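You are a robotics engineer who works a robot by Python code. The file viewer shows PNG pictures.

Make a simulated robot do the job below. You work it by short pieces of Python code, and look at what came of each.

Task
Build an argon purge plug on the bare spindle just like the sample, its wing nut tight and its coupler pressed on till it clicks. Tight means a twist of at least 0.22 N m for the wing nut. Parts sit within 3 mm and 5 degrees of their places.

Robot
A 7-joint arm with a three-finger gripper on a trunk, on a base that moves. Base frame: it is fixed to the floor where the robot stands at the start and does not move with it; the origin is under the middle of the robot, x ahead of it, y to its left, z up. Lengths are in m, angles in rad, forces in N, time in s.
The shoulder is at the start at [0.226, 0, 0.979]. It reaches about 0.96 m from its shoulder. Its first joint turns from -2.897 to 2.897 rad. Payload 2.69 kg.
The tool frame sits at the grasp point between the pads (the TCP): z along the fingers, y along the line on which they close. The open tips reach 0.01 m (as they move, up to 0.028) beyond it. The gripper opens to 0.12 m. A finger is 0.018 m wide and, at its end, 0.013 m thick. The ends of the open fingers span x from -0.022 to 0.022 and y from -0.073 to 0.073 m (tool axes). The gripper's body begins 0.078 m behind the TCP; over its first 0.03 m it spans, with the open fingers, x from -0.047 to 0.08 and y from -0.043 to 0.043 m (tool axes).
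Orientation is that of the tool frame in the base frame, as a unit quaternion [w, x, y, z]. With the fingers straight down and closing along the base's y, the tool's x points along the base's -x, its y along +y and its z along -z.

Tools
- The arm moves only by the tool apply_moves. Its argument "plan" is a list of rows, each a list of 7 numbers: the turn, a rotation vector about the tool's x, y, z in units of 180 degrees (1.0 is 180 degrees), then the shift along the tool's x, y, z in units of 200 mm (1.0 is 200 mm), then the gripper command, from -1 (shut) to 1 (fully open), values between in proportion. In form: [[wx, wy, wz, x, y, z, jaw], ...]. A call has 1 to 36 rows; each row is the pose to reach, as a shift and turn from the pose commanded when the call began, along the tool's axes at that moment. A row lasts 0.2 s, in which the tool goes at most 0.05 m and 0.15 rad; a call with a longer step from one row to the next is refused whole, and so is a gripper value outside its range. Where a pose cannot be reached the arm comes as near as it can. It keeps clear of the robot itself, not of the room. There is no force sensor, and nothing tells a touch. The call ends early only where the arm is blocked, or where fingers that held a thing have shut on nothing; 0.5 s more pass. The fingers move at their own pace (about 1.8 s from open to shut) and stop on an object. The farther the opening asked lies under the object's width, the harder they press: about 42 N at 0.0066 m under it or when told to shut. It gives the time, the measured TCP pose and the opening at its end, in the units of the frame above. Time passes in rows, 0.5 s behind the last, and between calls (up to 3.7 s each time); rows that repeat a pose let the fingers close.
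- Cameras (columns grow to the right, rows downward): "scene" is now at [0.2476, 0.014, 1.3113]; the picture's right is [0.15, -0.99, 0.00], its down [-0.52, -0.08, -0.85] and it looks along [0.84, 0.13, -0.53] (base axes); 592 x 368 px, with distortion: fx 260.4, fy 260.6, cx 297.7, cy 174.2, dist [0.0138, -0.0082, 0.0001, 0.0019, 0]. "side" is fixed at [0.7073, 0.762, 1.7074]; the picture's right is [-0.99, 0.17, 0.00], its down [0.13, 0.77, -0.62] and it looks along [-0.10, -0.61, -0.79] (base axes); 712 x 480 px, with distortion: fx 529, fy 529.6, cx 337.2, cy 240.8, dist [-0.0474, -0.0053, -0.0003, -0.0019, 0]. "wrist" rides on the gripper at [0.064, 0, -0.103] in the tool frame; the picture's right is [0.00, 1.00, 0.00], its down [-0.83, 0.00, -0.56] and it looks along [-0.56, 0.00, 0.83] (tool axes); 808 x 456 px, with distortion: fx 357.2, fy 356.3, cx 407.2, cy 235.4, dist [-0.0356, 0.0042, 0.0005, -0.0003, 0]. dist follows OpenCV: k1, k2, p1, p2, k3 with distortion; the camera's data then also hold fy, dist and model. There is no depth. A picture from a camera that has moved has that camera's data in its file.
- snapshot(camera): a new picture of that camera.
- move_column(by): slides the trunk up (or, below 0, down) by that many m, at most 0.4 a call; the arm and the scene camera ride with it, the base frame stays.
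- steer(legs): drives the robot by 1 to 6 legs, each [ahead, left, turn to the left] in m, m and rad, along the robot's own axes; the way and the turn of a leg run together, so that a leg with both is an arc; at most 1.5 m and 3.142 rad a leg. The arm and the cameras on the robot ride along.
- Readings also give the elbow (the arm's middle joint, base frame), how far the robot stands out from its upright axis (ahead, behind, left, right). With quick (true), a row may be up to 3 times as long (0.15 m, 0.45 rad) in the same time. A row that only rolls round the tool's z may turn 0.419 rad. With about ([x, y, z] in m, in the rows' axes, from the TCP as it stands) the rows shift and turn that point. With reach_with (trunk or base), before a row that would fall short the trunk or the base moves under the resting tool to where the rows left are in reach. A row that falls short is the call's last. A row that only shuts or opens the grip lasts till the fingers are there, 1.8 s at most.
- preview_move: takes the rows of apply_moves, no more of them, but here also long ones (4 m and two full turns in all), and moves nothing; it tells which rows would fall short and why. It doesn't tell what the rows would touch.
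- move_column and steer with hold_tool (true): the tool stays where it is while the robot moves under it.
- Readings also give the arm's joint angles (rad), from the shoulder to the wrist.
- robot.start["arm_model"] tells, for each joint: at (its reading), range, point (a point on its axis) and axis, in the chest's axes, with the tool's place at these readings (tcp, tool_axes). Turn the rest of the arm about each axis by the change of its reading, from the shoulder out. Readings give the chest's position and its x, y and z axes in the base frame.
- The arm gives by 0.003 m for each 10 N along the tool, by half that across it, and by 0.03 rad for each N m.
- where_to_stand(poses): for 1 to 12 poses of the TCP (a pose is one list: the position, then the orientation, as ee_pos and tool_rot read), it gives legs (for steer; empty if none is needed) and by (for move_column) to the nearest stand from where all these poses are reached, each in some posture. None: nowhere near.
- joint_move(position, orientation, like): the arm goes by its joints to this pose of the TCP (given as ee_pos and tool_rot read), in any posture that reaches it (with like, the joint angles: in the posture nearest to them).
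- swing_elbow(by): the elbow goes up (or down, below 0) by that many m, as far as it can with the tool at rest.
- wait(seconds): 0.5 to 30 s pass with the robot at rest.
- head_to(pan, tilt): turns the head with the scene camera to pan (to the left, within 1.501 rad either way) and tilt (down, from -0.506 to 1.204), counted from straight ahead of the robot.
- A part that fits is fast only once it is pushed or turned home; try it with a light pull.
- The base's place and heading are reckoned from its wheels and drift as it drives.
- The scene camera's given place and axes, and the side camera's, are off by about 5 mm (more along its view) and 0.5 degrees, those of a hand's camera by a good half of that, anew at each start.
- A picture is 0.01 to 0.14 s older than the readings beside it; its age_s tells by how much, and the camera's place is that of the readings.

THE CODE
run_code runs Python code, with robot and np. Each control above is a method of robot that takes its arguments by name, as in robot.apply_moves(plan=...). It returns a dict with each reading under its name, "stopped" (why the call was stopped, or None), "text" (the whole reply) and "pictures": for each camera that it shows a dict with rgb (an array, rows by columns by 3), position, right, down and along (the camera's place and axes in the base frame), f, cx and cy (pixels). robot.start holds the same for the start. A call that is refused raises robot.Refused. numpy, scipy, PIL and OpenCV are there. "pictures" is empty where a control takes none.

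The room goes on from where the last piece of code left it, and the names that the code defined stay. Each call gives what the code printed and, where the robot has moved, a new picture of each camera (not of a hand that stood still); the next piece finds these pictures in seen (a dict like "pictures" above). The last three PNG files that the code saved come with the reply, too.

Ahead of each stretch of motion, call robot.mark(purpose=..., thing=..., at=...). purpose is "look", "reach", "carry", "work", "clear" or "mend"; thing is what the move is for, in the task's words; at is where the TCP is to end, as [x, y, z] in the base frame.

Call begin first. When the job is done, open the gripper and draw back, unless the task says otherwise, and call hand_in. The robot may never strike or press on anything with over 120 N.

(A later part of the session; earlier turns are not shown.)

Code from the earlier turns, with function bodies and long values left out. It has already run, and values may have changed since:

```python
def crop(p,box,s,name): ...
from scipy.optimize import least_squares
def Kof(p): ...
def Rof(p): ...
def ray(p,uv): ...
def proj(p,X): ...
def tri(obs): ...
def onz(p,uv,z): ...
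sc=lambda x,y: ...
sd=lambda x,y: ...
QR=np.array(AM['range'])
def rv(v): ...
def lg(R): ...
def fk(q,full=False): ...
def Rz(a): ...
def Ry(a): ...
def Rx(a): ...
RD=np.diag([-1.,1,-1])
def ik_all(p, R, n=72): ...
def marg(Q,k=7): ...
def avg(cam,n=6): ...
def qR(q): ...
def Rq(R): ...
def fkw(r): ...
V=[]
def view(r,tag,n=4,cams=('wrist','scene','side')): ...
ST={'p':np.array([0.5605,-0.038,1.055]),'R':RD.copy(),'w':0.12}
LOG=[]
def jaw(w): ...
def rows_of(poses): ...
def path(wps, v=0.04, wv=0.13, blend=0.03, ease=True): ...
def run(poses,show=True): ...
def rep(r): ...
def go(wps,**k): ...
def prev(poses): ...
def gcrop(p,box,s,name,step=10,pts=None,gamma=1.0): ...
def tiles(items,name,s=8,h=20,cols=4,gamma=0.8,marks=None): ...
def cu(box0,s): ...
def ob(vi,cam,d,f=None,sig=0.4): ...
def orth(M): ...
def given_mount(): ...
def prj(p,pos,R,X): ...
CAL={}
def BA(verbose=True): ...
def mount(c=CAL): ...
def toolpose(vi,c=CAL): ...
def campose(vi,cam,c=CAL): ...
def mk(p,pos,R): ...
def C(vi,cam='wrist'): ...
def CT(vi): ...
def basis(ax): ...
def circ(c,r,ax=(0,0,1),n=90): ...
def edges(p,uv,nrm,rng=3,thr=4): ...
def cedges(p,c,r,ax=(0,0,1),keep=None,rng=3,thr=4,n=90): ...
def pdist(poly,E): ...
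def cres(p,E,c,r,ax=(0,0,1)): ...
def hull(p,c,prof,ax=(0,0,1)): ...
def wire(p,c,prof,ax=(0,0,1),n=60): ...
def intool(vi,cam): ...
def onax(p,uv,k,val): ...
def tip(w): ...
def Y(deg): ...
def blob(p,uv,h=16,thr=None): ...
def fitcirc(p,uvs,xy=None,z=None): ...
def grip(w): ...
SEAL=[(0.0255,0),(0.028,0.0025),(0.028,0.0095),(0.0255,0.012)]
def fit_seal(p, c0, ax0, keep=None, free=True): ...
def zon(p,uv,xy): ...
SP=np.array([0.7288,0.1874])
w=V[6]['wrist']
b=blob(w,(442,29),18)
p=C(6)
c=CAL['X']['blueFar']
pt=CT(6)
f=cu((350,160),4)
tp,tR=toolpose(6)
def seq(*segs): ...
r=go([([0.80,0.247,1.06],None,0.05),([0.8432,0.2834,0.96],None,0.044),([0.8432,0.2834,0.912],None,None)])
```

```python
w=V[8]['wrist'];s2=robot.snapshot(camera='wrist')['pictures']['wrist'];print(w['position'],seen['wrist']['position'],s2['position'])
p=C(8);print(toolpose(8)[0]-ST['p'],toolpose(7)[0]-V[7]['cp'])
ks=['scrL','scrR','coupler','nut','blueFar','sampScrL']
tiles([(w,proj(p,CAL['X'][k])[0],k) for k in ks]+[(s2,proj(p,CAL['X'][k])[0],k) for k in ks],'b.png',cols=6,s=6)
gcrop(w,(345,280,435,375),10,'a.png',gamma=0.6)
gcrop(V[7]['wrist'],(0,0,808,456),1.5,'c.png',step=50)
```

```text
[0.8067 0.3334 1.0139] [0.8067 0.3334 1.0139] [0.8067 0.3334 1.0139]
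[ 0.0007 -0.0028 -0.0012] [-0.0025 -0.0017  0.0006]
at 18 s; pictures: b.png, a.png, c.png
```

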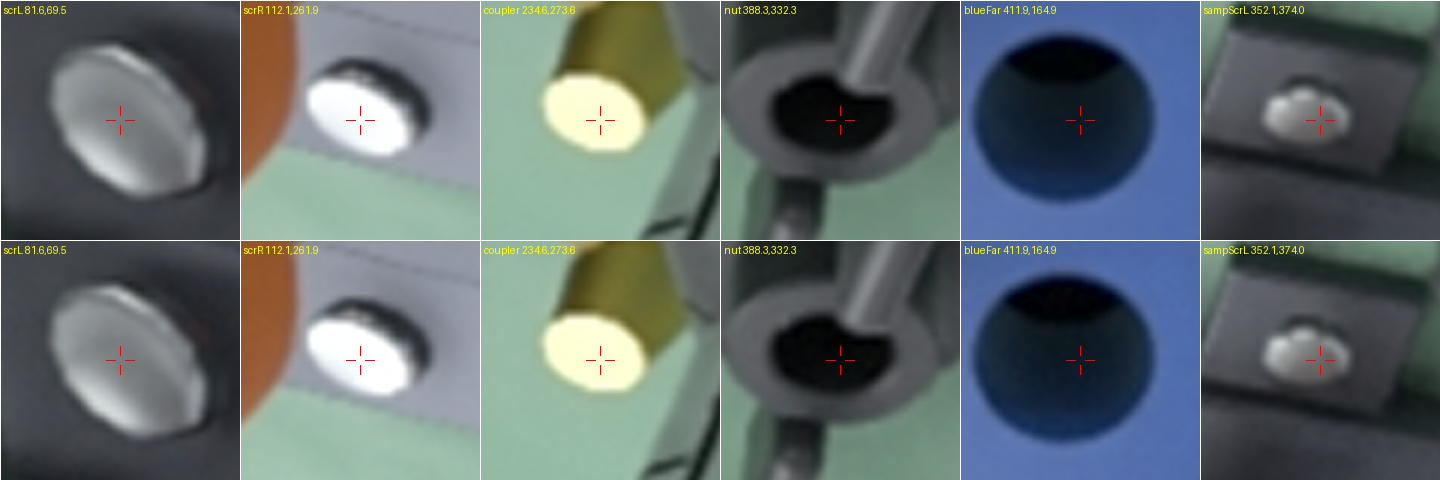

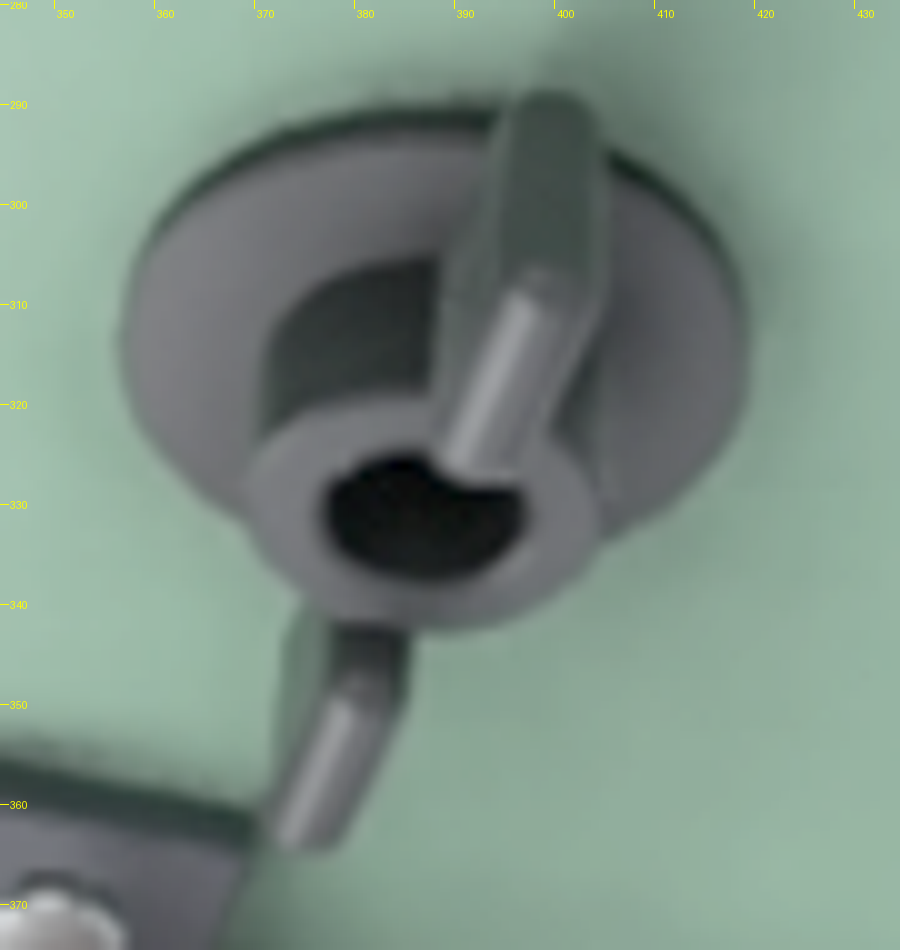

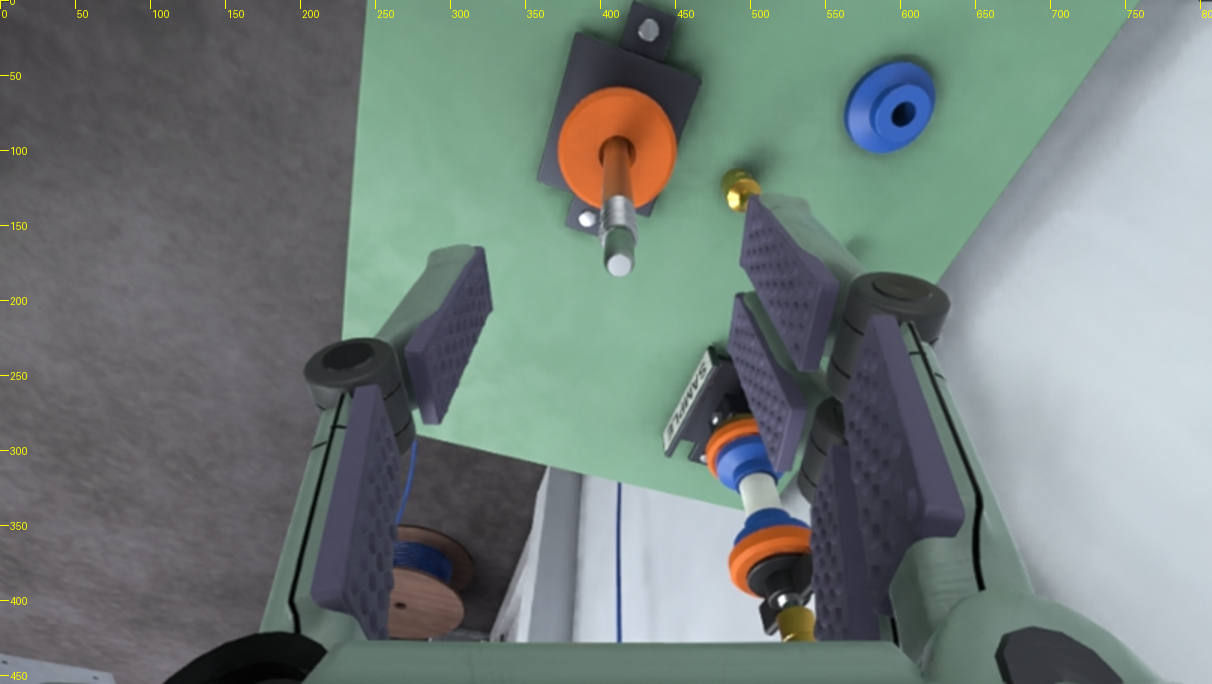

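```python
ob(8,'wrist',{'scrL':(82.3,70),'scrR':(112.3,261.6),'coupler':(233.5,272.4),'nut':(387,331),'blueFar':(409.2,164.5),'sampScrL':(349.8,373.7)},sig=0.5)
w=V[7]['wrist'];p=C(7)
d7={k:blob(w,proj(p,CAL['X'][k])[0],11) for k in ('scrL','scrR')};print(d7)
d7['spTop']=(412.5,176.3)
c=CAL['X']['blueFar'];x=fitcirc(p,cedges(p,c,0.0062),z=c[2]);d7['blueFar']=proj(p,[*x[:2],c[2]])[0]
tiles([(w,u,k) for k,u in d7.items()],'a.png')
ob(7,'wrist',d7);BA()
for i in range(2,9): tp,tR=toolpose(i);print(i,np.round((tp-V[i]['cp'])*1e3,1),np.round(lg(tR@V[i]['cR'].T)*1e3,1))
```

```text
{'scrL': (np.float64(432.1183721889829), np.float64(19.680781926965132)), 'scrR': (np.float64(390.80689806678384), np.float64(145.9507469244288))}
cost 36.7835277130372 120 Mp [ 0.0646 -0.0005 -0.1031]
wr [-0.004   0.0004  0.0051  0.0018 -0.0037  0.0038] +- [0.0002 0.0002 0.0006 0.0014 0.0016 0.0012]
scene [-0.0021 -0.0034 -0.0011  0.0005  0.0057 -0.0022] +- [0.0025 0.0031 0.0032 0.0043 0.0045 0.0039]
side [-0.0045  0.004  -0.0041 -0.0096  0.0057 -0.0025] +- [0.0032 0.0028 0.0036 0.0034 0.0033 0.0025]
odo [ 0.0006  0.0013 -0.0016] +- [0.0011 0.0015 0.002 ]
ab [0.0092 0.0129] +- [0.0001 0.0001]
zt {0.1198: 0.0099, 0.0744: 0.0242}
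orR [0.7478 0.0201 0.859 ] +- [0.9315 0.5167 1.2612]
orL [0.8239 0.4047 0.8602] +- [1.1008 1.1775 2.0756]
blueFar [0.8432 0.2833 0.8708] +- [0.4115 0.3176 0.8531]
blueNear [0.7312 0.4232 0.872 ] +- [1.0812 1.1453 1.9845]
white [0.6238 0.3691 0.8794] +- [1.0927 1.126  1.8482]
nut [0.895  0.1866 0.8644] +- [0.4618 0.4073 0.8435]
coupler [0.8042 0.2033 0.8885] +- [0.2997 0.3175 0.6989]
spTop [0.7289 0.1868 1.0296] +- [0.3519 0.4033 1.2005]
sampTop [0.9175 0.0762 1.0569] +- [1.2583 1.4062 1.5823]
scrL [0.714  0.2367 0.8559] +- [0.32   0.3153 0.7654]
scrR [0.7434 0.1371 0.8562] +- [0.2732 0.2893 0.6966]
sampScrL [0.9029 0.1257 0.856 ] +- [0.4722 0.365  0.7826]
cornerFarR [ 1.0282 -0.0039  0.8479] +- [1.4868 0.7494 1.3563]
cornerNR [ 0.6712 -0.1104  0.8478] +- [0.4579 0.8025 0.9463]
sampScrR [0.9322 0.0261 0.8559] +- [0.8114 0.4487 0.936 ]
lab1 [0.886  0.0236 0.8546] +- [2.2997 0.4333 1.9915]
lab2 [0.8886 0.0235 0.8738] +- [3.8554 0.4269 2.8962]
lab3 [0.8771 0.1098 0.8639] +- [7.1705 3.3206 5.9285]
seal1 [0.7435 0.0827 0.8579] +- [0.3103 0.3055 0.7701]
lugA [0.7574 0.1311 0.8529] +- [0.3159 0.312  0.7887]
lugB [0.7351 0.1245 0.8525] +- [0.2918 0.303  0.763 ]
plateA [0.7728 0.1585 0.8559] +- [0.3261 0.3209 0.7862]
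plateB [0.7067 0.1392 0.856 ] +- [0.3354 0.3979 0.8401]
vn 0 [ 0.   0.1 -0.1 -0.   0.2 -0.4]
vn 1 [ 0.3 -0.2  0.2 -0.3 -0.6 -0.4]
vn 2 [-0.5 -0.  -0.7 -0.3  0.4  0.7]
vn 3 [-0.4 -0.3  0.1  0.1  0.1 -0.6]
vn 5 [-0.4 -0.6 -0.3 -0.8 -0.1  0.1]
vn 6 [ 0.2  0.1  0.2 -0.1 -0.4  0.8]
vn 7 [ 0.9  1.3 -0.1  1.1 -0.2  0.4]
vn 8 [ 0.1  0.1  0.5 -0.2  0.2 -0.4]
2 [-0.3 -0.6  0.4] [-1.2  1.7 -0. ]
3 [0.8 1.2 0. ] [-0.8  2.3  1.2]
4 [0.4 0.4 0.6] [-0.9 -1.4 -2.6]
5 [0.7 0.1 1.3] [-0.9  1.1 -1.1]
6 [ 0.7 -0.1  0.5] [ 0.8  1.5 -1.3]
7 [-1.3 -0.3  0.6] [ 0.  -0.6 -1.9]
8 [ 1.  -2.6 -0.6] [-0.  -0.2 -1.4]
at 18 s; pictures: a.png
```

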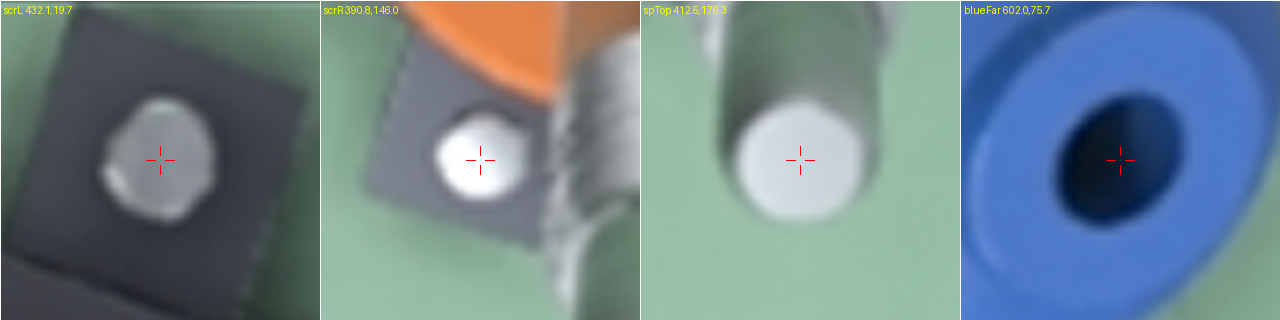

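```python
SP=np.array([0.7288,0.1870])
robot.mark(purpose='reach',thing='first blue cone of the purge plug',at=[0.8432,0.2833,0.891])
r=run(seq(([([0.8424,0.2854,0.891],None,0.038)],dict(v=0.012)),('g',0.0235)))
if 0.024<r['grip_width']<0.030 and not r['stopped']:
    v=view(r,'grip cone1',cams=('wrist',))
    robot.mark(purpose='carry',thing='first blue cone onto the spindle',at=[*SP,0.959])
    r=run(seq(([([0.8424,0.2854,0.96],None,None),([0.79,0.24,1.088],None,None),([*(SP+[0.002,0.002]),1.088],None,None)],{}),([([*SP,1.081],None,None)],dict(v=0.01))));v=view(r,'cone1 over spindle')
```

```text
t 20.3 cmd [0.8424 0.2854 0.891 ] ee-cmd mm [ 0.1 -0.1 -0.4] fk-cmd [ 1.2 -0.2 -0.1] rot [ 0.      0.     -0.0032] w 0.0265 
  q [0.415, 1.789, -1.588, 1.412, -1.353, 1.59, -1.183] chest [0.1835, 0.1118, 1.0349] elbow [0.6179, 0.0029, 1.1119]
view 9 grip cone1
t 22.9 cmd [0.7288 0.187  1.081 ] ee-cmd mm [-1.   0.2 -1.4] fk-cmd [-1.3 -0.7 -0.6] rot [-0.0027 -0.0009 -0.0005] w 0.0265 
  q [0.803, 2.037, -1.222, 1.684, -1.051, 1.827, -1.147] chest [0.1816, 0.1115, 1.0353] elbow [0.527, -0.0916, 1.2051]
view 10 cone1 over spindle
at 23 s; pictures: scene, wrist, side
```

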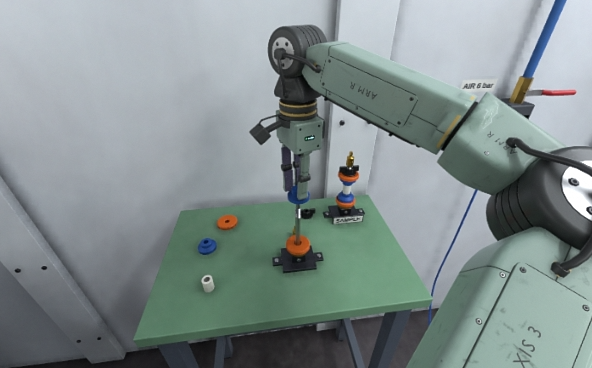

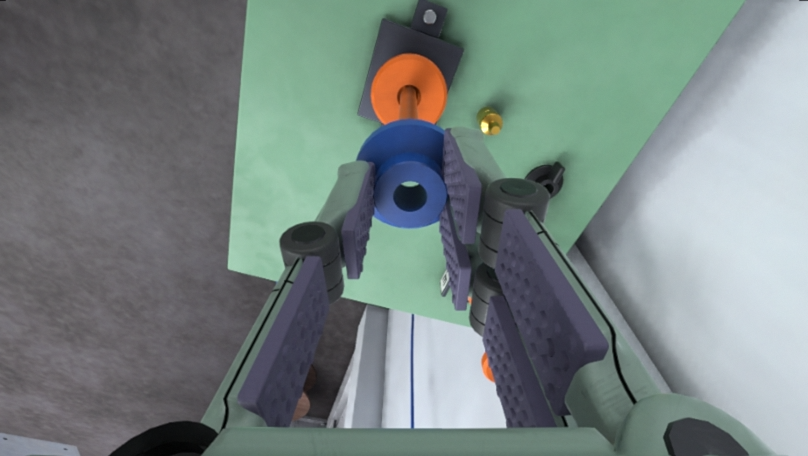

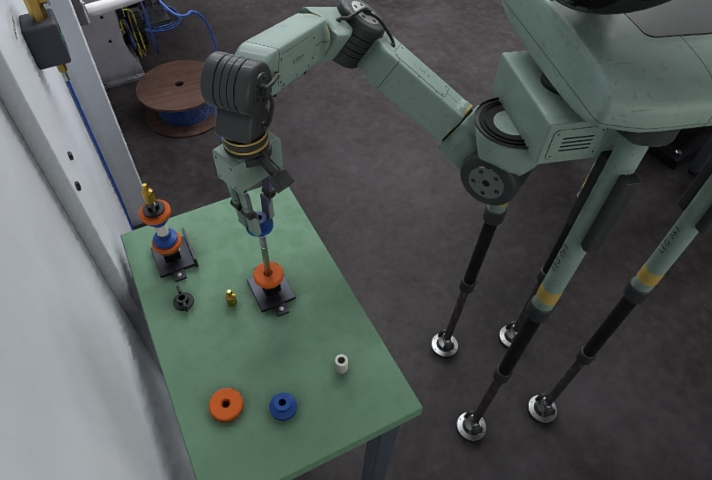

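```python
CONE=[(0.023,0),(0.023,0.0075),(0.014,0.013),(0.014,0.022)]
def fit_circles(p,c0,ax0,circs,free=True,rngs=(5,3,2),prior=None):
    # circs: (r,h,keep); returns the origin and axis
    x=np.r_[c0,0,0];e1,e2,a0=basis(ax0);AX=lambda x:basis(a0+x[3]*e1+x[4]*e2)[2]
    for rng in rngs:
        Es=[cedges(p,x[:3]+AX(x)*h,r,AX(x),keep=k,rng=rng) for r,h,k in circs]
        def res(x):
            return np.concatenate([cres(p,E,x[:3]+AX(x)*h,r,AX(x)) for (r,h,k),E in zip(circs,Es) if len(E)]+[x[3:]*(1 if free else 1e4)]+([prior(x)] if prior else []))
        s=least_squares(res,x,x_scale=[1e-3]*3+[.02]*2,loss='cauchy',f_scale=0.5);x=s.x
    return x[:3],AX(x),round(float(np.median(np.abs(s.fun))),2)
mid=lambda u,v:380<u<438
cc=[(0.0062,0.022,None),(0.014,0.0215,mid),(0.023,0,lambda u,v:v<158 and u<438)]
for vi in (9,10): print(fit_circles(CT(vi),[0,0,0.0427],[0,0,-1],cc))
print('on table',fit_circles(C(8),[0.8432,0.2833,0.8485],[0,0,1],cc))
c,ax,_=fit_circles(CT(10),[0,0,0.0427],[0,0,-1],cc)
w=V[10]['wrist'];p=C(10)
gcrop(w,(340,0,510,240),5,'a.png',pts=np.vstack([wire(CT(10),c,CONE+[(0.0062,0.022),(0.0062,0)],ax),wire(p,[*SP,0.894],SEAL[2:3]+[(0.00875,0.012)])]))
tiles([(w,proj(p,CAL['X'][k])[0],k) for k in ('scrL','coupler','cornerNR','plateB')],'b.png')
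print(toolpose(10)[0]-ST['p'])
```

```text
(array([-0.0017,  0.0008,  0.0419]), array([ 0.0156, -0.0108, -0.9998]), 0.1)
(array([-0.0018,  0.0006,  0.042 ]), array([ 0.0185, -0.002 , -0.9998]), 0.11)
on table (array([0.8439, 0.2801, 0.8459]), array([-0.002 ,  0.0925,  0.9957]), 0.22)
[-0.0018  0.0004 -0.0009]
at 23 s; pictures: a.png, b.png
```

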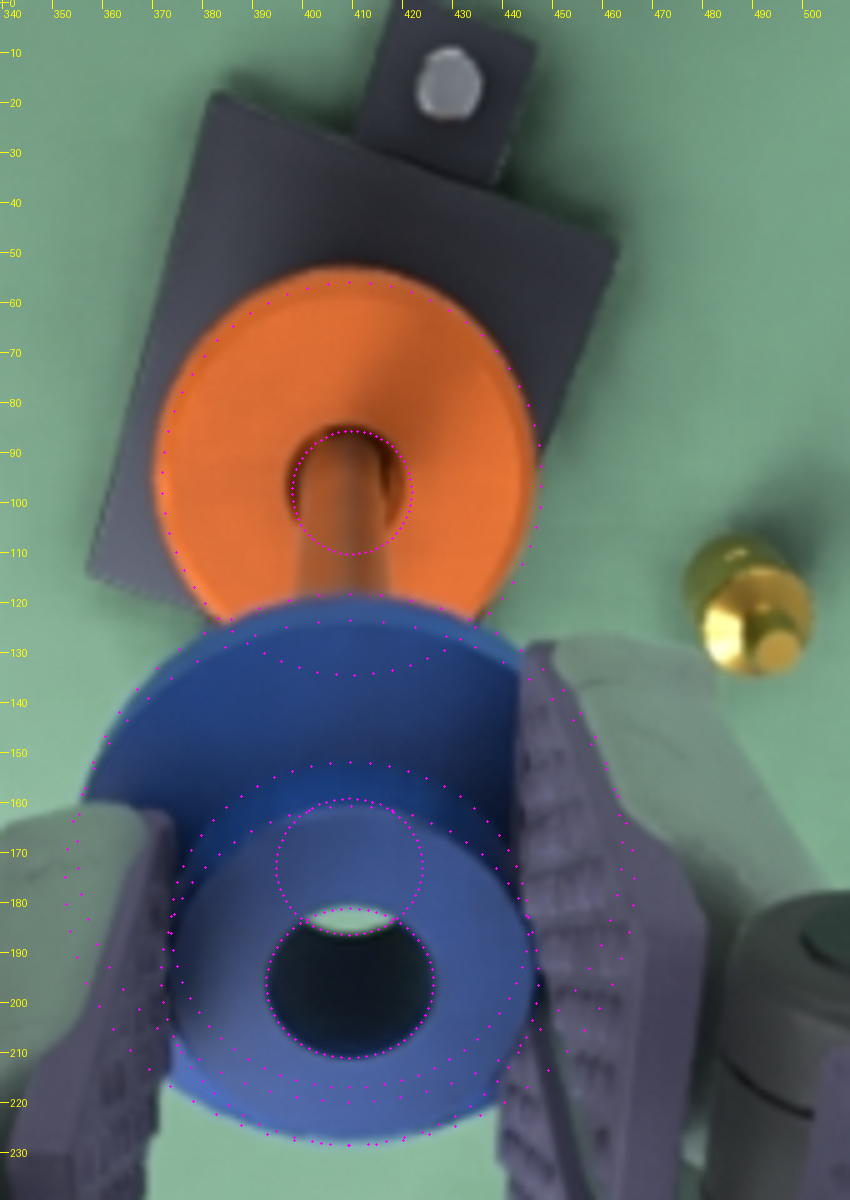

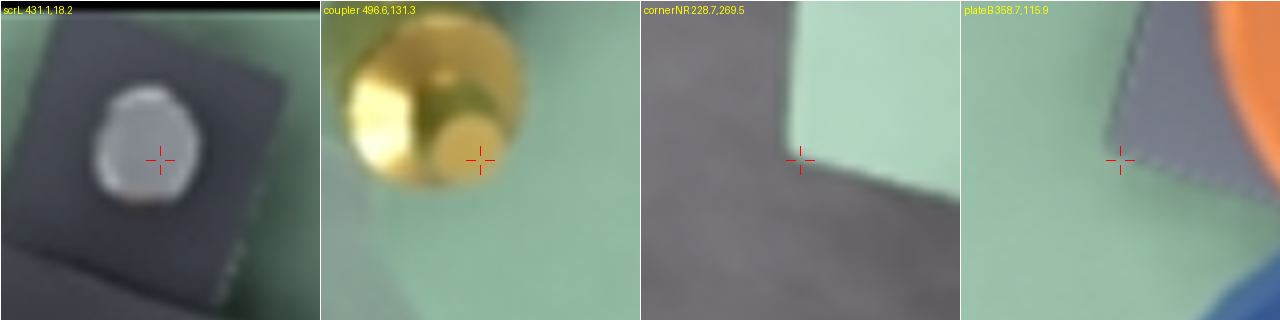

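```python
import inspect
def locate(vi,d,sig=0.4):
    # pose of the hand from known marks, with the readings as a prior
    vi%=len(V);v=V[vi];pf,Rf=fkw(v['r'])
    def res(x):
        CAL['vn'][vi]=x;pos,Rc=campose(vi,'wrist');tp,tR=toolpose(vi)
        return np.concatenate([(prj(v['wrist'],pos,Rc,CAL['X'][k])[0]-uv)/sig for k,uv in d.items()]+[x/([.0007]*3+[.0012]*3),(tp-v['r']['ee_pos'])/.0008,(tp-pf+[.0007,0,.0004])/.0007,lg(tR@Rf.T)/.002])
    s=least_squares(res,np.zeros(6),x_scale=1e-3);CAL['vn'][vi]=s.x;tp,tR=toolpose(vi)
    print('located: tool-cmd mm',np.round((tp-v['cp'])*1e3,1),'mrad',np.round(lg(tR@v['cR'].T)*1e3,1),'res px',np.round(s.fun[:2*len(d)]*sig,1));return tp,tR
tp,tR=locate(10,{'scrL':(429.5,16.5),'coupler':(495.1,129.9),'cornerNR':(227.1,268.8),'plateB':(356.3,114.6)})
hole=tp+tR@c;print('hole',hole,'err mm',(hole[:2]-SP)*1e3)
xy=ST['p'][:2]-(hole[:2]-SP);xy0=SP-(ST['R']@c)[:2]-[0.0005,0.0];print(xy,xy0)
assert np.linalg.norm(xy-xy0)<0.002
robot.mark(purpose='carry',thing='first blue cone onto the spindle',at=[*xy0,0.959])
r=run(seq(([([*(xy+xy0)/2,1.076],None,None),([*xy0,1.045],None,None)],dict(v=0.007,blend=0.002)),([([*xy0,0.958],None,None)],dict(v=0.018))));v=view(r,'cone1 on')
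print(fit_circles(CT(-1),c,ax,cc[1:]))
```

```text
located: tool-cmd mm [-0.5  0.2 -1.1] mrad [-1.4 -0.8 -1.4] res px [-0.1  0.1  0.1  0.1  0.1  0.1  0.8  0.1]
hole [0.7299 0.186  1.0379] err mm [ 1.1269 -1.0394]
[0.7277 0.188 ] [0.7267 0.1881]
t 26.0 cmd [0.7267 0.1881 0.958 ] ee-cmd mm [-0.5 -0.2 -1.6] fk-cmd [-1.1 -1.2 -1.2] rot [-0.0027 -0.0009 -0.0005] w 0.0265 
  q [0.836, 1.885, -1.377, 1.897, -1.211, 1.646, -1.073] chest [0.1816, 0.1114, 1.0353] elbow [0.5361, -0.1145, 1.154]
view 11 cone1 on
(array([-0.0007,  0.0009,  0.0391]), array([-0.0142, -0.0132, -0.9998]), 0.18)
at 26 s; pictures: scene, wrist, side
```

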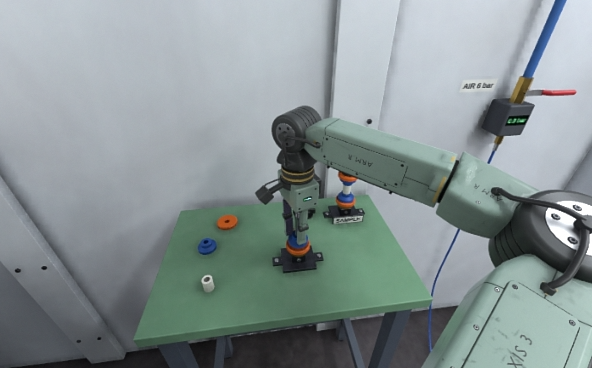

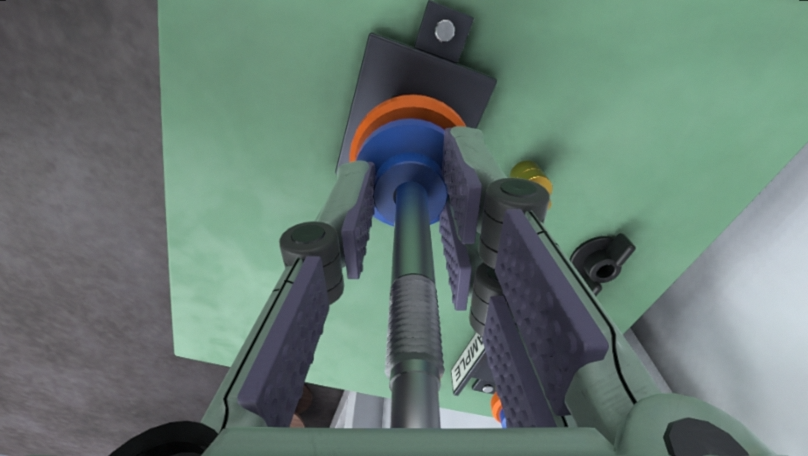

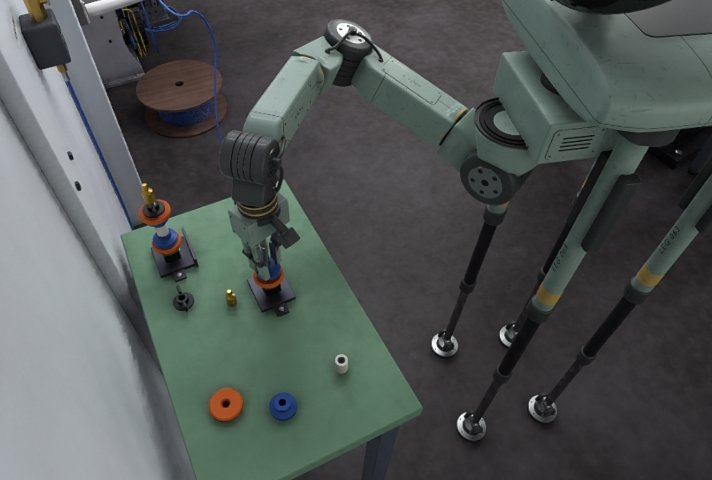

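```python
robot.mark(purpose='clear',thing='first blue cone on the spindle',at=[*ST['p'][:2],1.07])
r=run(seq(('g',0.038),([([*ST['p'][:2],1.07],None,None)],{})))
v=view(r,'above cone1',cams=('wrist',))
robot.mark(purpose='reach',thing='white spacer of the purge plug',at=[0.6238,0.3691,0.891])
r=go([([0.68,0.27,1.065],None,None),([0.6238,0.3691,0.965],None,0.04),([0.6238,0.3691,0.92],None,None)]);v=view(r,'hover spacer')
```

```text
t 27.8 cmd [0.7267 0.1881 1.07  ] ee-cmd mm [-0.5 -1.8 -0.4] fk-cmd [-0.6 -1.   0.1] rot [-0.0018  0.0009 -0.0005] w 0.0378 
  q [0.813, 2.03, -1.23, 1.712, -1.054, 1.808, -1.14] chest [0.1828, 0.1121, 1.034] elbow [0.5242, -0.0981, 1.2029]
view 12 above cone1
t 30.1 cmd [0.6238 0.3691 0.92  ] ee-cmd mm [1.9 0.6 0.2] fk-cmd [ 1.2  0.7 -0.2] rot [ 0.      0.     -0.0032] w 0.0404 
  q [0.41, 1.88, -1.436, 2.012, -1.234, 1.555, -0.557] chest [0.1826, 0.1123, 1.0345] elbow [0.6096, 0.0084, 1.1466]
view 13 hover spacer
at 30 s; pictures: scene, wrist, side
```

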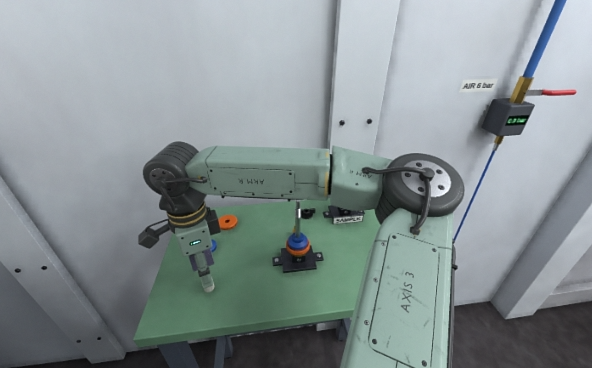

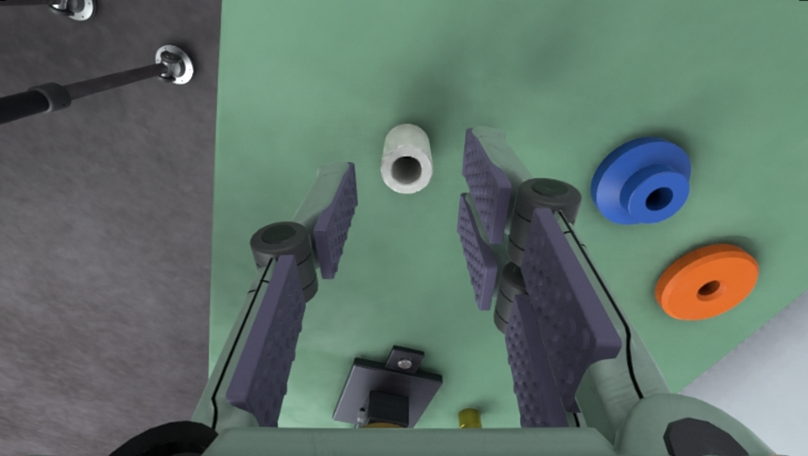

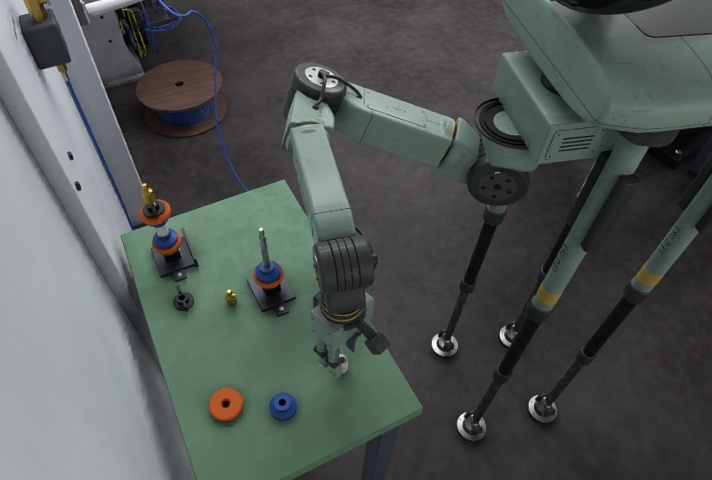

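```python
w=V[13]['wrist'];b=blob(w,(405,364),9);print(b,proj(C(13),CAL['X']['scrL']))
tp,tR=locate(13,{'scrL':b});p=C(13)
c0=onz(p,(406.5,170),0.879);print(c0)
for z in (0.876,0.878,0.880):
    c0=onz(p,(406.5,170),z);print(z,fitcirc(p,cedges(p,c0,0.0062),z=z),fitcirc(p,cedges(p,c0,0.0105,keep=lambda u,v:v>170),z=z))
c0=onz(p,(406.5,170),0.879);x=fitcirc(p,cedges(p,c0,0.0062),z=0.879);SPC=x[:2]
c1=onz(p,(659,199),0.8705);x1=fitcirc(p,cedges(p,c1,0.0062),z=0.8705);print('cone2',x1)
s2=fit_seal(p,[0.8239,0.4047,0.8485],[0,0,1],free=False);print('seal2',s2)
gcrop(w,(370,115,445,200),8,'a.png',pts=wire(p,[*SPC,0.8485],[(0.0105,0),(0.0105,0.0305),(0.0062,0.0305)]))
gcrop(w,(580,130,770,330),5,'b.png',pts=np.vstack([wire(p,[*x1[:2],0.8485],CONE),wire(p,s2[0],SEAL)]))
gcrop(V[12]['wrist'],(340,0,520,200),5,'c.png',pts=np.vstack([wire(C(12),[*SP,0.906],CONE)]))
```

```text
(np.float64(404.23518140502233), np.float64(363.47718957017406)) [[403.6433 363.8318]]
located: tool-cmd mm [ 1.1  0.2 -0.4] mrad [ 2.1  0.9 -3.5] res px [-0.1  0.1]
[0.6242 0.3693 0.879 ]
0.876 [0.6247 0.3681 0.0064] [0.6249 0.368  0.0109]
0.878 [0.6243 0.3688 0.0064] [0.6244 0.3687 0.0108]
0.88 [0.6238 0.3695 0.0063] [0.6239 0.3694 0.0106]
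cone2 [0.7319 0.4227 0.0062]
seal2 (array([0.8246, 0.4049, 0.8487]), array([0., 0., 1.]), np.float64(0.11355247116510264))
at 30 s; pictures: a.png, b.png, c.png
```

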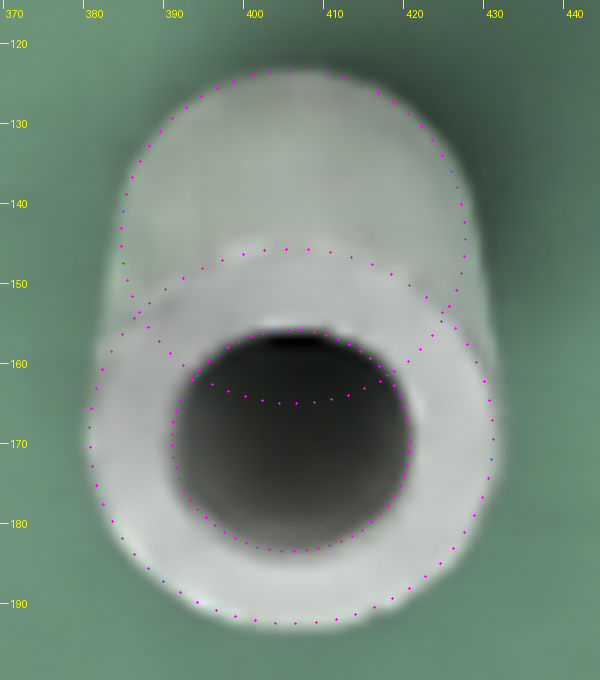

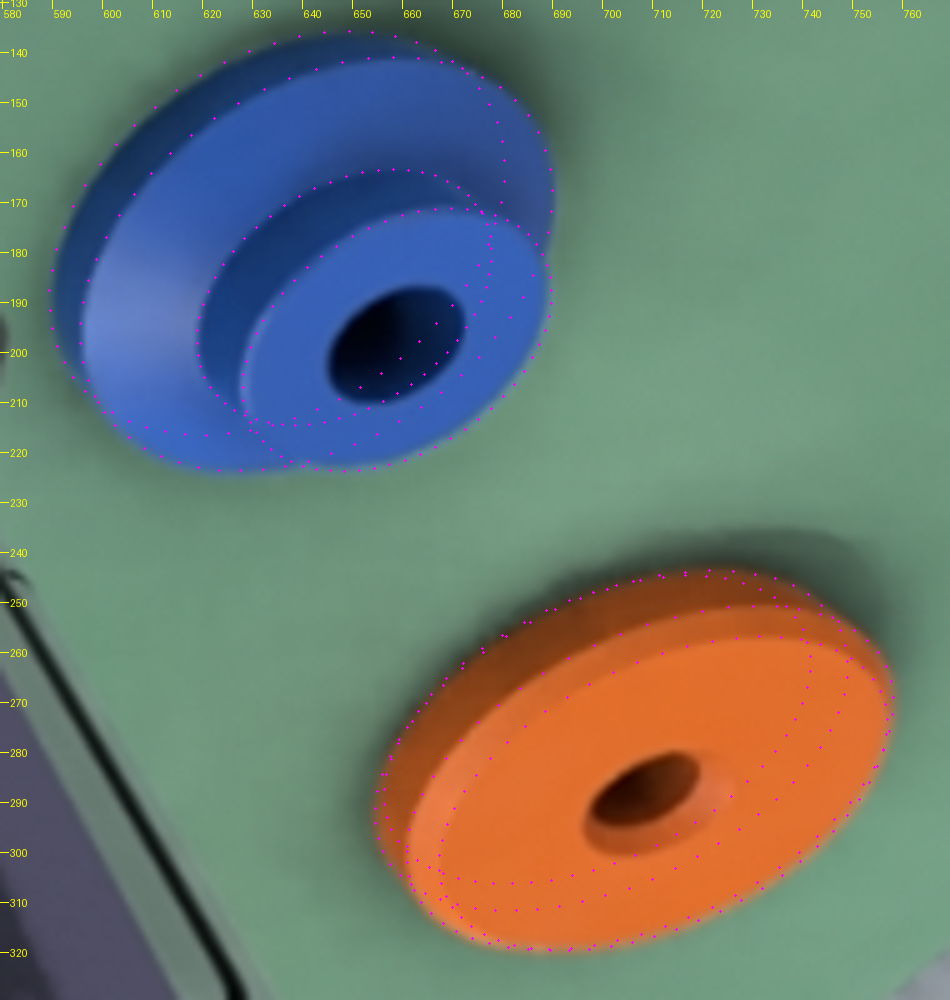

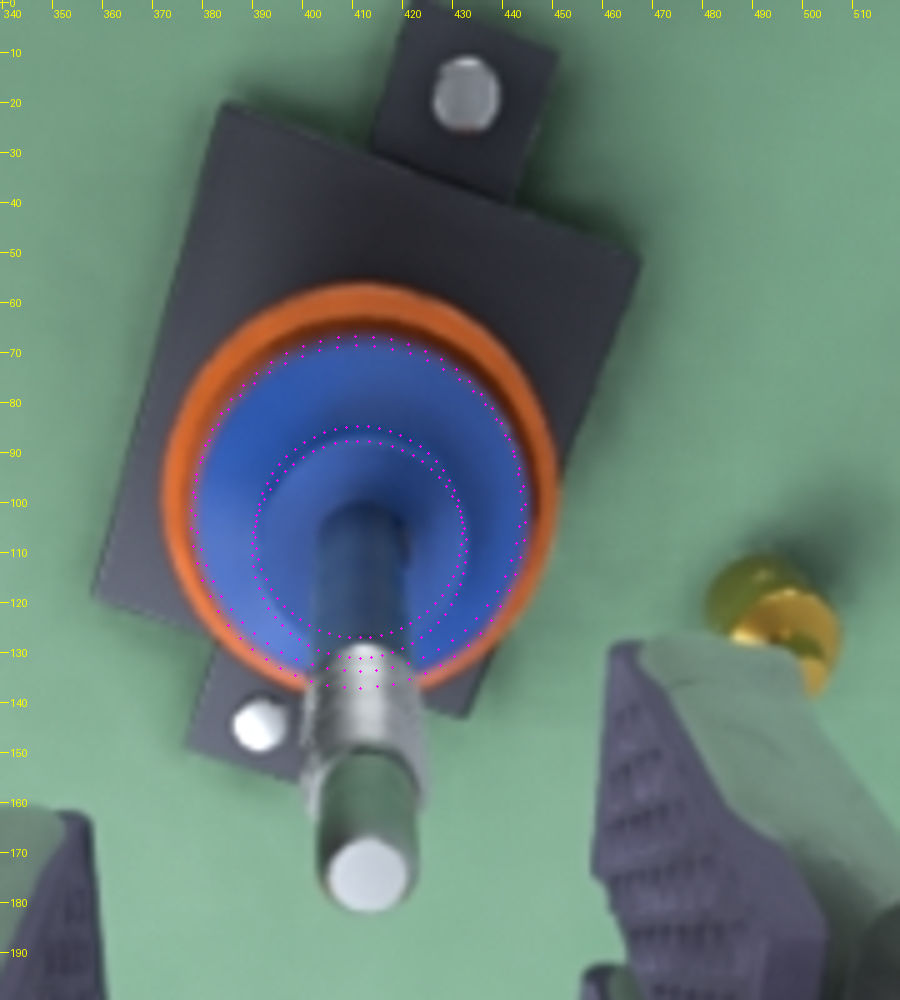

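```python
CONE2=np.array([0.7317,0.4228]);SEAL2=np.array([0.8244,0.4049])
robot.mark(purpose='reach',thing='white spacer of the purge plug',at=[*SPC,0.89])
r=run(seq(([([0.6233,0.369,0.890],None,0.032)],dict(v=0.014)),('g',0.0165)))
if 0.018<r['grip_width']<0.023 and not r['stopped']:
    v=view(r,'grip spacer',cams=('wrist',))
    robot.mark(purpose='carry',thing='white spacer onto the spindle',at=[*SP,0.97])
    r=run(seq(([([0.6233,0.369,0.95],None,None),([0.69,0.255,1.088],None,None),([*(SP+[-0.0015,0.0025]),1.088],None,None)],{}),([([*SP,1.080],None,None)],dict(v=0.01))));v=view(r,'spacer over spindle')
    w=V[-1]['wrist'];p=C(-1)
    tiles([(w,proj(p,CAL['X'][k])[0],k) for k in ('scrL','coupler','cornerNR','plateB')],'b.png')
    sc_=[(0.00635,0.030,None),(0.0107,0.030,lambda u,v:390<u<428 and v>200),(0.0107,0,lambda u,v:v<162)]
    c,ax,e=fit_circles(CT(-1),[0,0,0.0412],[0,0,-1],sc_);print(c,ax,e)
    gcrop(w,(350,90,470,240),6,'a.png',pts=wire(CT(-1),c,[(0.0107,0),(0.0107,0.03),(0.00635,0.03)],ax))
```

```text
t 32.2 cmd [0.6233 0.369  0.89  ] ee-cmd mm [ 0.3 -1.3  0.8] fk-cmd [ 1.1 -0.2  0.2] rot [ 0.0009  0.0018 -0.0022] w 0.021 
  q [0.408, 1.848, -1.491, 2.04, -1.288, 1.515, -0.545] chest [0.1826, 0.1123, 1.0345] elbow [0.6122, 0.0067, 1.1362]
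view 14 grip spacer
t 35.0 cmd [0.7288 0.187  1.08  ] ee-cmd mm [ 0.1  0.4 -1.1] fk-cmd [ 0.6 -0.2 -1.3] rot [ 0.0018 -0.0009 -0.0032] w 0.021 
  q [0.759, 1.937, -1.147, 1.682, -1.131, 1.92, -1.098] chest [0.1826, 0.1123, 1.0345] elbow [0.5468, -0.0911, 1.1801]
view 15 spacer over spindle
[0.0014 0.0006 0.0403] [ 0.01   -0.0043 -0.9999] 0.33
at 35 s; pictures: scene, wrist, side, b.png, a.png
```

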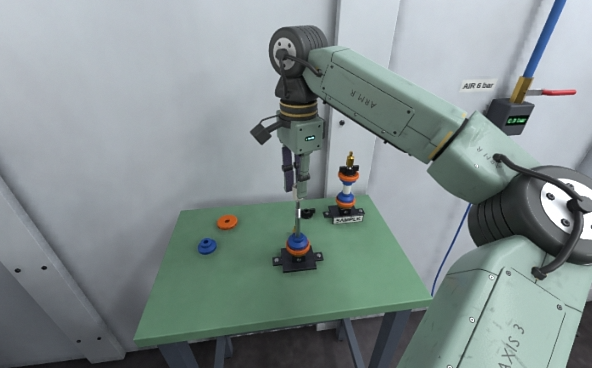

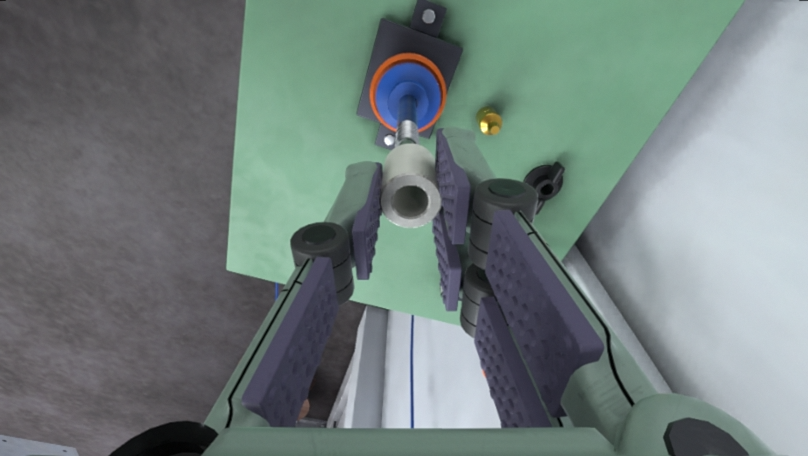

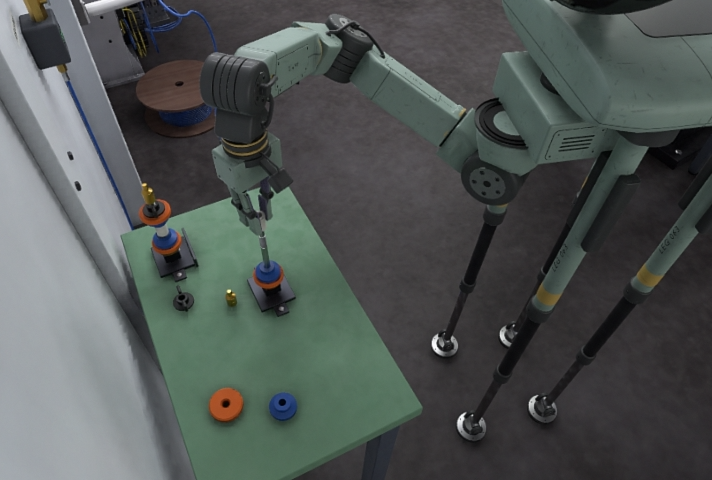

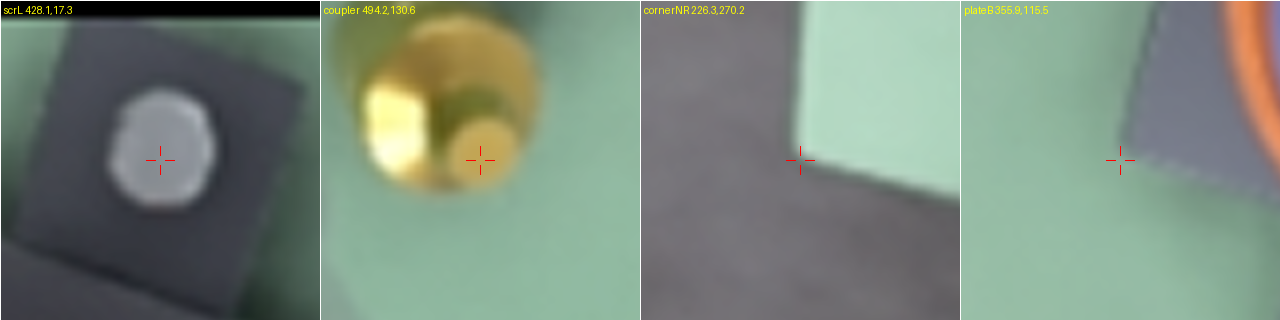

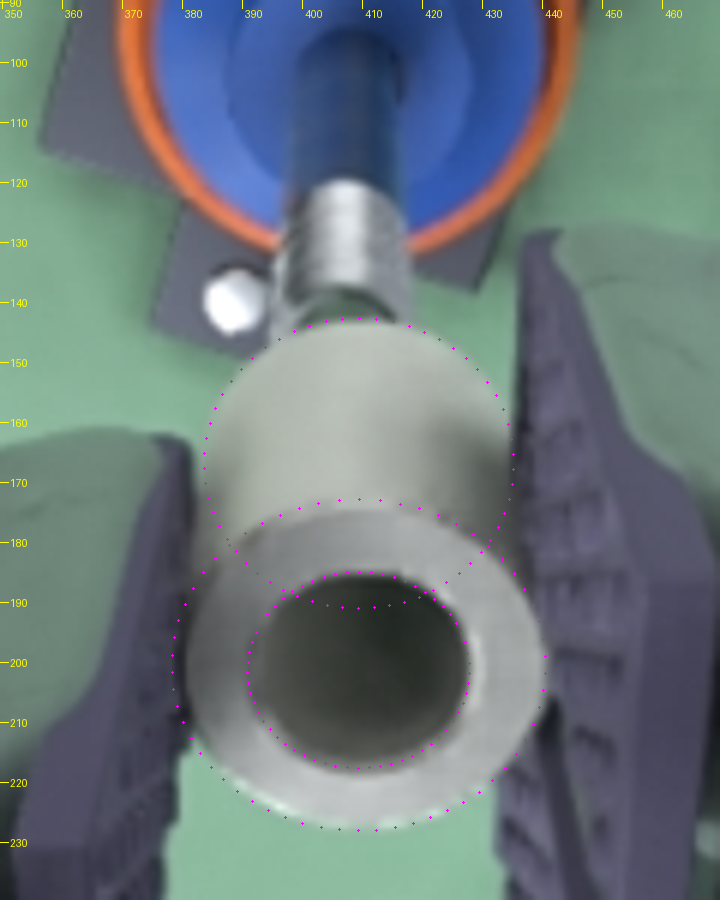

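```python
c,ax,e=fit_circles(CT(15),[0,0,0.0415],[0,0,-1],sc_,prior=lambda x:np.array([(x[2]-0.0416)*1e3]*50));print(c,ax,e)
tp,tR=locate(15,{'scrL':(428.3,15.9),'coupler':(494.5,129.8),'cornerNR':(225.5,269.7),'plateB':(355.4,114.5)})
hole=tp+tR@c;print('hole',hole,'err mm',(hole[:2]-SP)*1e3)
xy=ST['p'][:2]-(hole[:2]-SP);xy0=SP-(ST['R']@c)[:2];print(xy,xy0)
assert np.linalg.norm(xy-xy0)<0.002
robot.mark(purpose='carry',thing='white spacer onto the spindle',at=[*xy,0.971])
r=run(seq(([([*xy,1.075],None,None),([*xy,1.045],None,None)],dict(v=0.007,blend=0.002)),([([*(xy+xy0)/2,0.9715],None,None)],dict(v=0.016))));v=view(r,'spacer on')
```

```text
[0.001  0.0006 0.0416] [ 0.0035 -0.0012 -1.    ] 0.17
located: tool-cmd mm [ 0.9 -0.1 -1.2] mrad [ 1.1  0.7 -2.1] res px [-0.1  0.2 -0.1  0.   0.3  0.1  0.3  0.1]
hole [0.7296 0.188  1.0372] err mm [0.7692 1.0209]
[0.728 0.186] [0.7289 0.1859]
t 37.8 cmd [0.7285 0.1859 0.9715] ee-cmd mm [ 0.6 -0.5  0.2] fk-cmd [0.4 0.3 0.2] rot [ 0.0018 -0.0009 -0.0032] w 0.021 
  q [0.824, 1.854, -1.321, 1.871, -1.223, 1.714, -1.072] chest [0.1826, 0.1124, 1.0343] elbow [0.5424, -0.1184, 1.1423]
view 16 spacer on
at 38 s; pictures: scene, wrist, side
```

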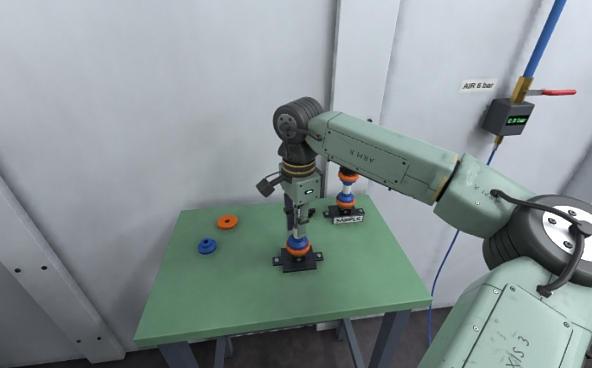

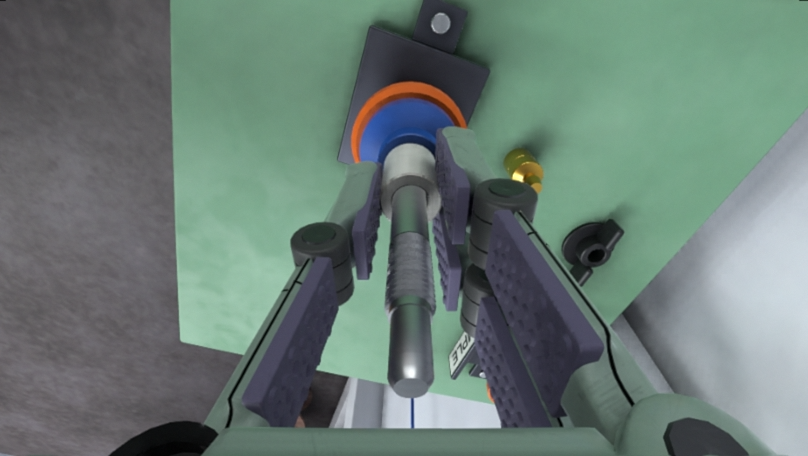

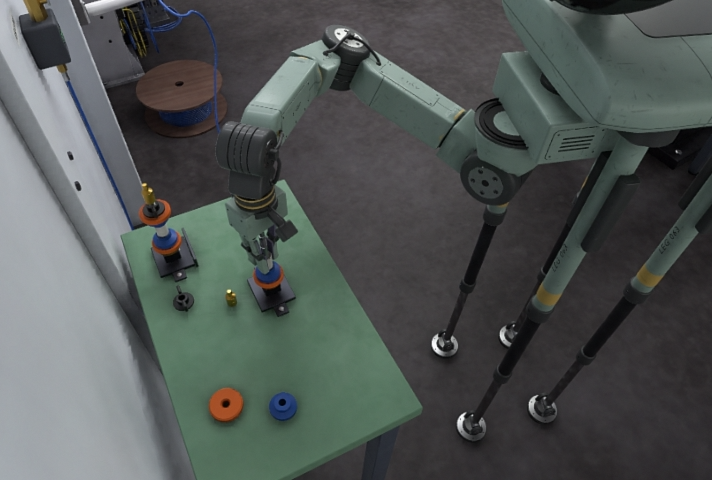

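```python
CH=np.array([0.1828,0.112,1.0345])
def track(q,poses):
    out=[];q=np.array(q,float)
    for p,R,w in poses:
        for it in range(12):
            pp,RR,ps,ax=fk(q,True);e=np.r_[p-CH-pp,lg(R@RR.T)]
            if np.linalg.norm(e)<1e-4: break
            J=np.vstack([np.cross(ax,pp-ps).T,ax.T]);m=np.minimum(q-QR[:,0],QR[:,1]-q);Wt=np.diag(np.clip(m/0.25,0.02,1))
            q=np.clip(q+Wt@J.T@np.linalg.solve(J@Wt@J.T+1e-5*np.eye(6),e),QR[:,0],QR[:,1])
        out.append((q.copy(),np.linalg.norm(e),ps[3]+CH,ps[5]+CH))
    return out
def H(az,pitch,up=True):
    R=Rz(np.radians(az))@Ry(-np.pi/2+np.radians(pitch))@RD
    return R@Rz(np.pi) if up else R
print(H(60,0,True))
qc=LOG[-1]['r']['joint angles']
def flipplan(az,up,sgn,yawend,pitch=0):
    Rt=H(az,90,up);Rh=H(az,pitch,up);Rf=H(az,-pitch,not up);zd=H(az,0)[:,2];Rm=rv(zd*sgn*np.pi/2)@Rh
    g=np.r_[SP,0.962]-zd*0.012
    return [([([*SP,1.07],None,None)],{}),([([*CONE2,1.0],Rt,None),([*CONE2,0.891],None,None)],{}),([([*CONE2,0.98],None,None),([*SP,1.085],None,None)],{}),([([*SP,1.0],None,None)],{}),([(g,Rh,None)],{}),
      ([(g+[0,0,.11],None,None)],{}),([(g+[0,0,.11],Rm,None),(g+[0,0,.11],Rf,None)],{}),([(g+[0,0,.012],None,None)],{}),([(g+[0,0,.12],H(az,45,not up),None)],{}),([([*SEAL2,1.0],Y(yawend),None),([*SEAL2,0.877],None,None)],{})]
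def showsim(segs,q=None,every=True):
    S0=dict(ST);q=LOG[-1]['r']['joint angles'] if q is None else q;tot=0;worst=0;mm=9
    for s in segs:
        pl=path(s[0],**s[1]);o=track(q,pl);Q=np.array([q]+[x[0] for x in o]);q=Q[-1];ST.update(p=pl[-1][0],R=pl[-1][1])
        e=max(x[1] for x in o);tot+=np.abs(np.diff(Q,axis=0)).sum();worst=max(worst,e);mm=min(mm,marg(Q).min())
        if every: print(np.round(q,2),'err %.3f marg %.2f step %.2f'%(e,marg(Q).min(),np.abs(np.diff(Q,axis=0)).max()),'elb',np.round(o[-1][2],2),'wr',np.round(o[-1][3],2))
    ST.update(S0);return round(tot,1),round(worst,3),round(mm,2)
for az in (60,75,90):
  for up in (True,False):
    for sgn in (1,-1):
        print(az,up,sgn,showsim(flipplan(az,up,sgn,(az-30) if up else az-180),every=False))
```

```text
[[-0.     0.866  0.5  ]
 [ 0.    -0.5    0.866]
 [ 1.     0.    -0.   ]]
60 True 1 (np.float64(28.2), np.float64(0.548), np.float64(0.0))
60 True -1 (np.float64(28.8), np.float64(0.709), np.float64(0.0))
60 False 1 (np.float64(26.4), np.float64(0.836), np.float64(0.0))
60 False -1 (np.float64(64.4), np.float64(3.056), np.float64(0.0))
75 True 1 (np.float64(26.1), np.float64(0.275), np.float64(0.0))
75 True -1 (np.float64(26.7), np.float64(0.791), np.float64(0.0))
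75 False 1 (np.float64(25.6), np.float64(0.818), np.float64(0.0))
75 False -1 (np.float64(37.9), np.float64(1.481), np.float64(0.0))
90 True 1 (np.float64(24.0), np.float64(0.032), np.float64(0.0))
90 True -1 (np.float64(24.0), np.float64(0.816), np.float64(0.0))
90 False 1 (np.float64(22.5), np.float64(0.847), np.float64(0.0))
90 False -1 (np.float64(33.0), np.float64(1.798), np.float64(0.0))
at 38 s; pictures: none, as the robot has not moved
```

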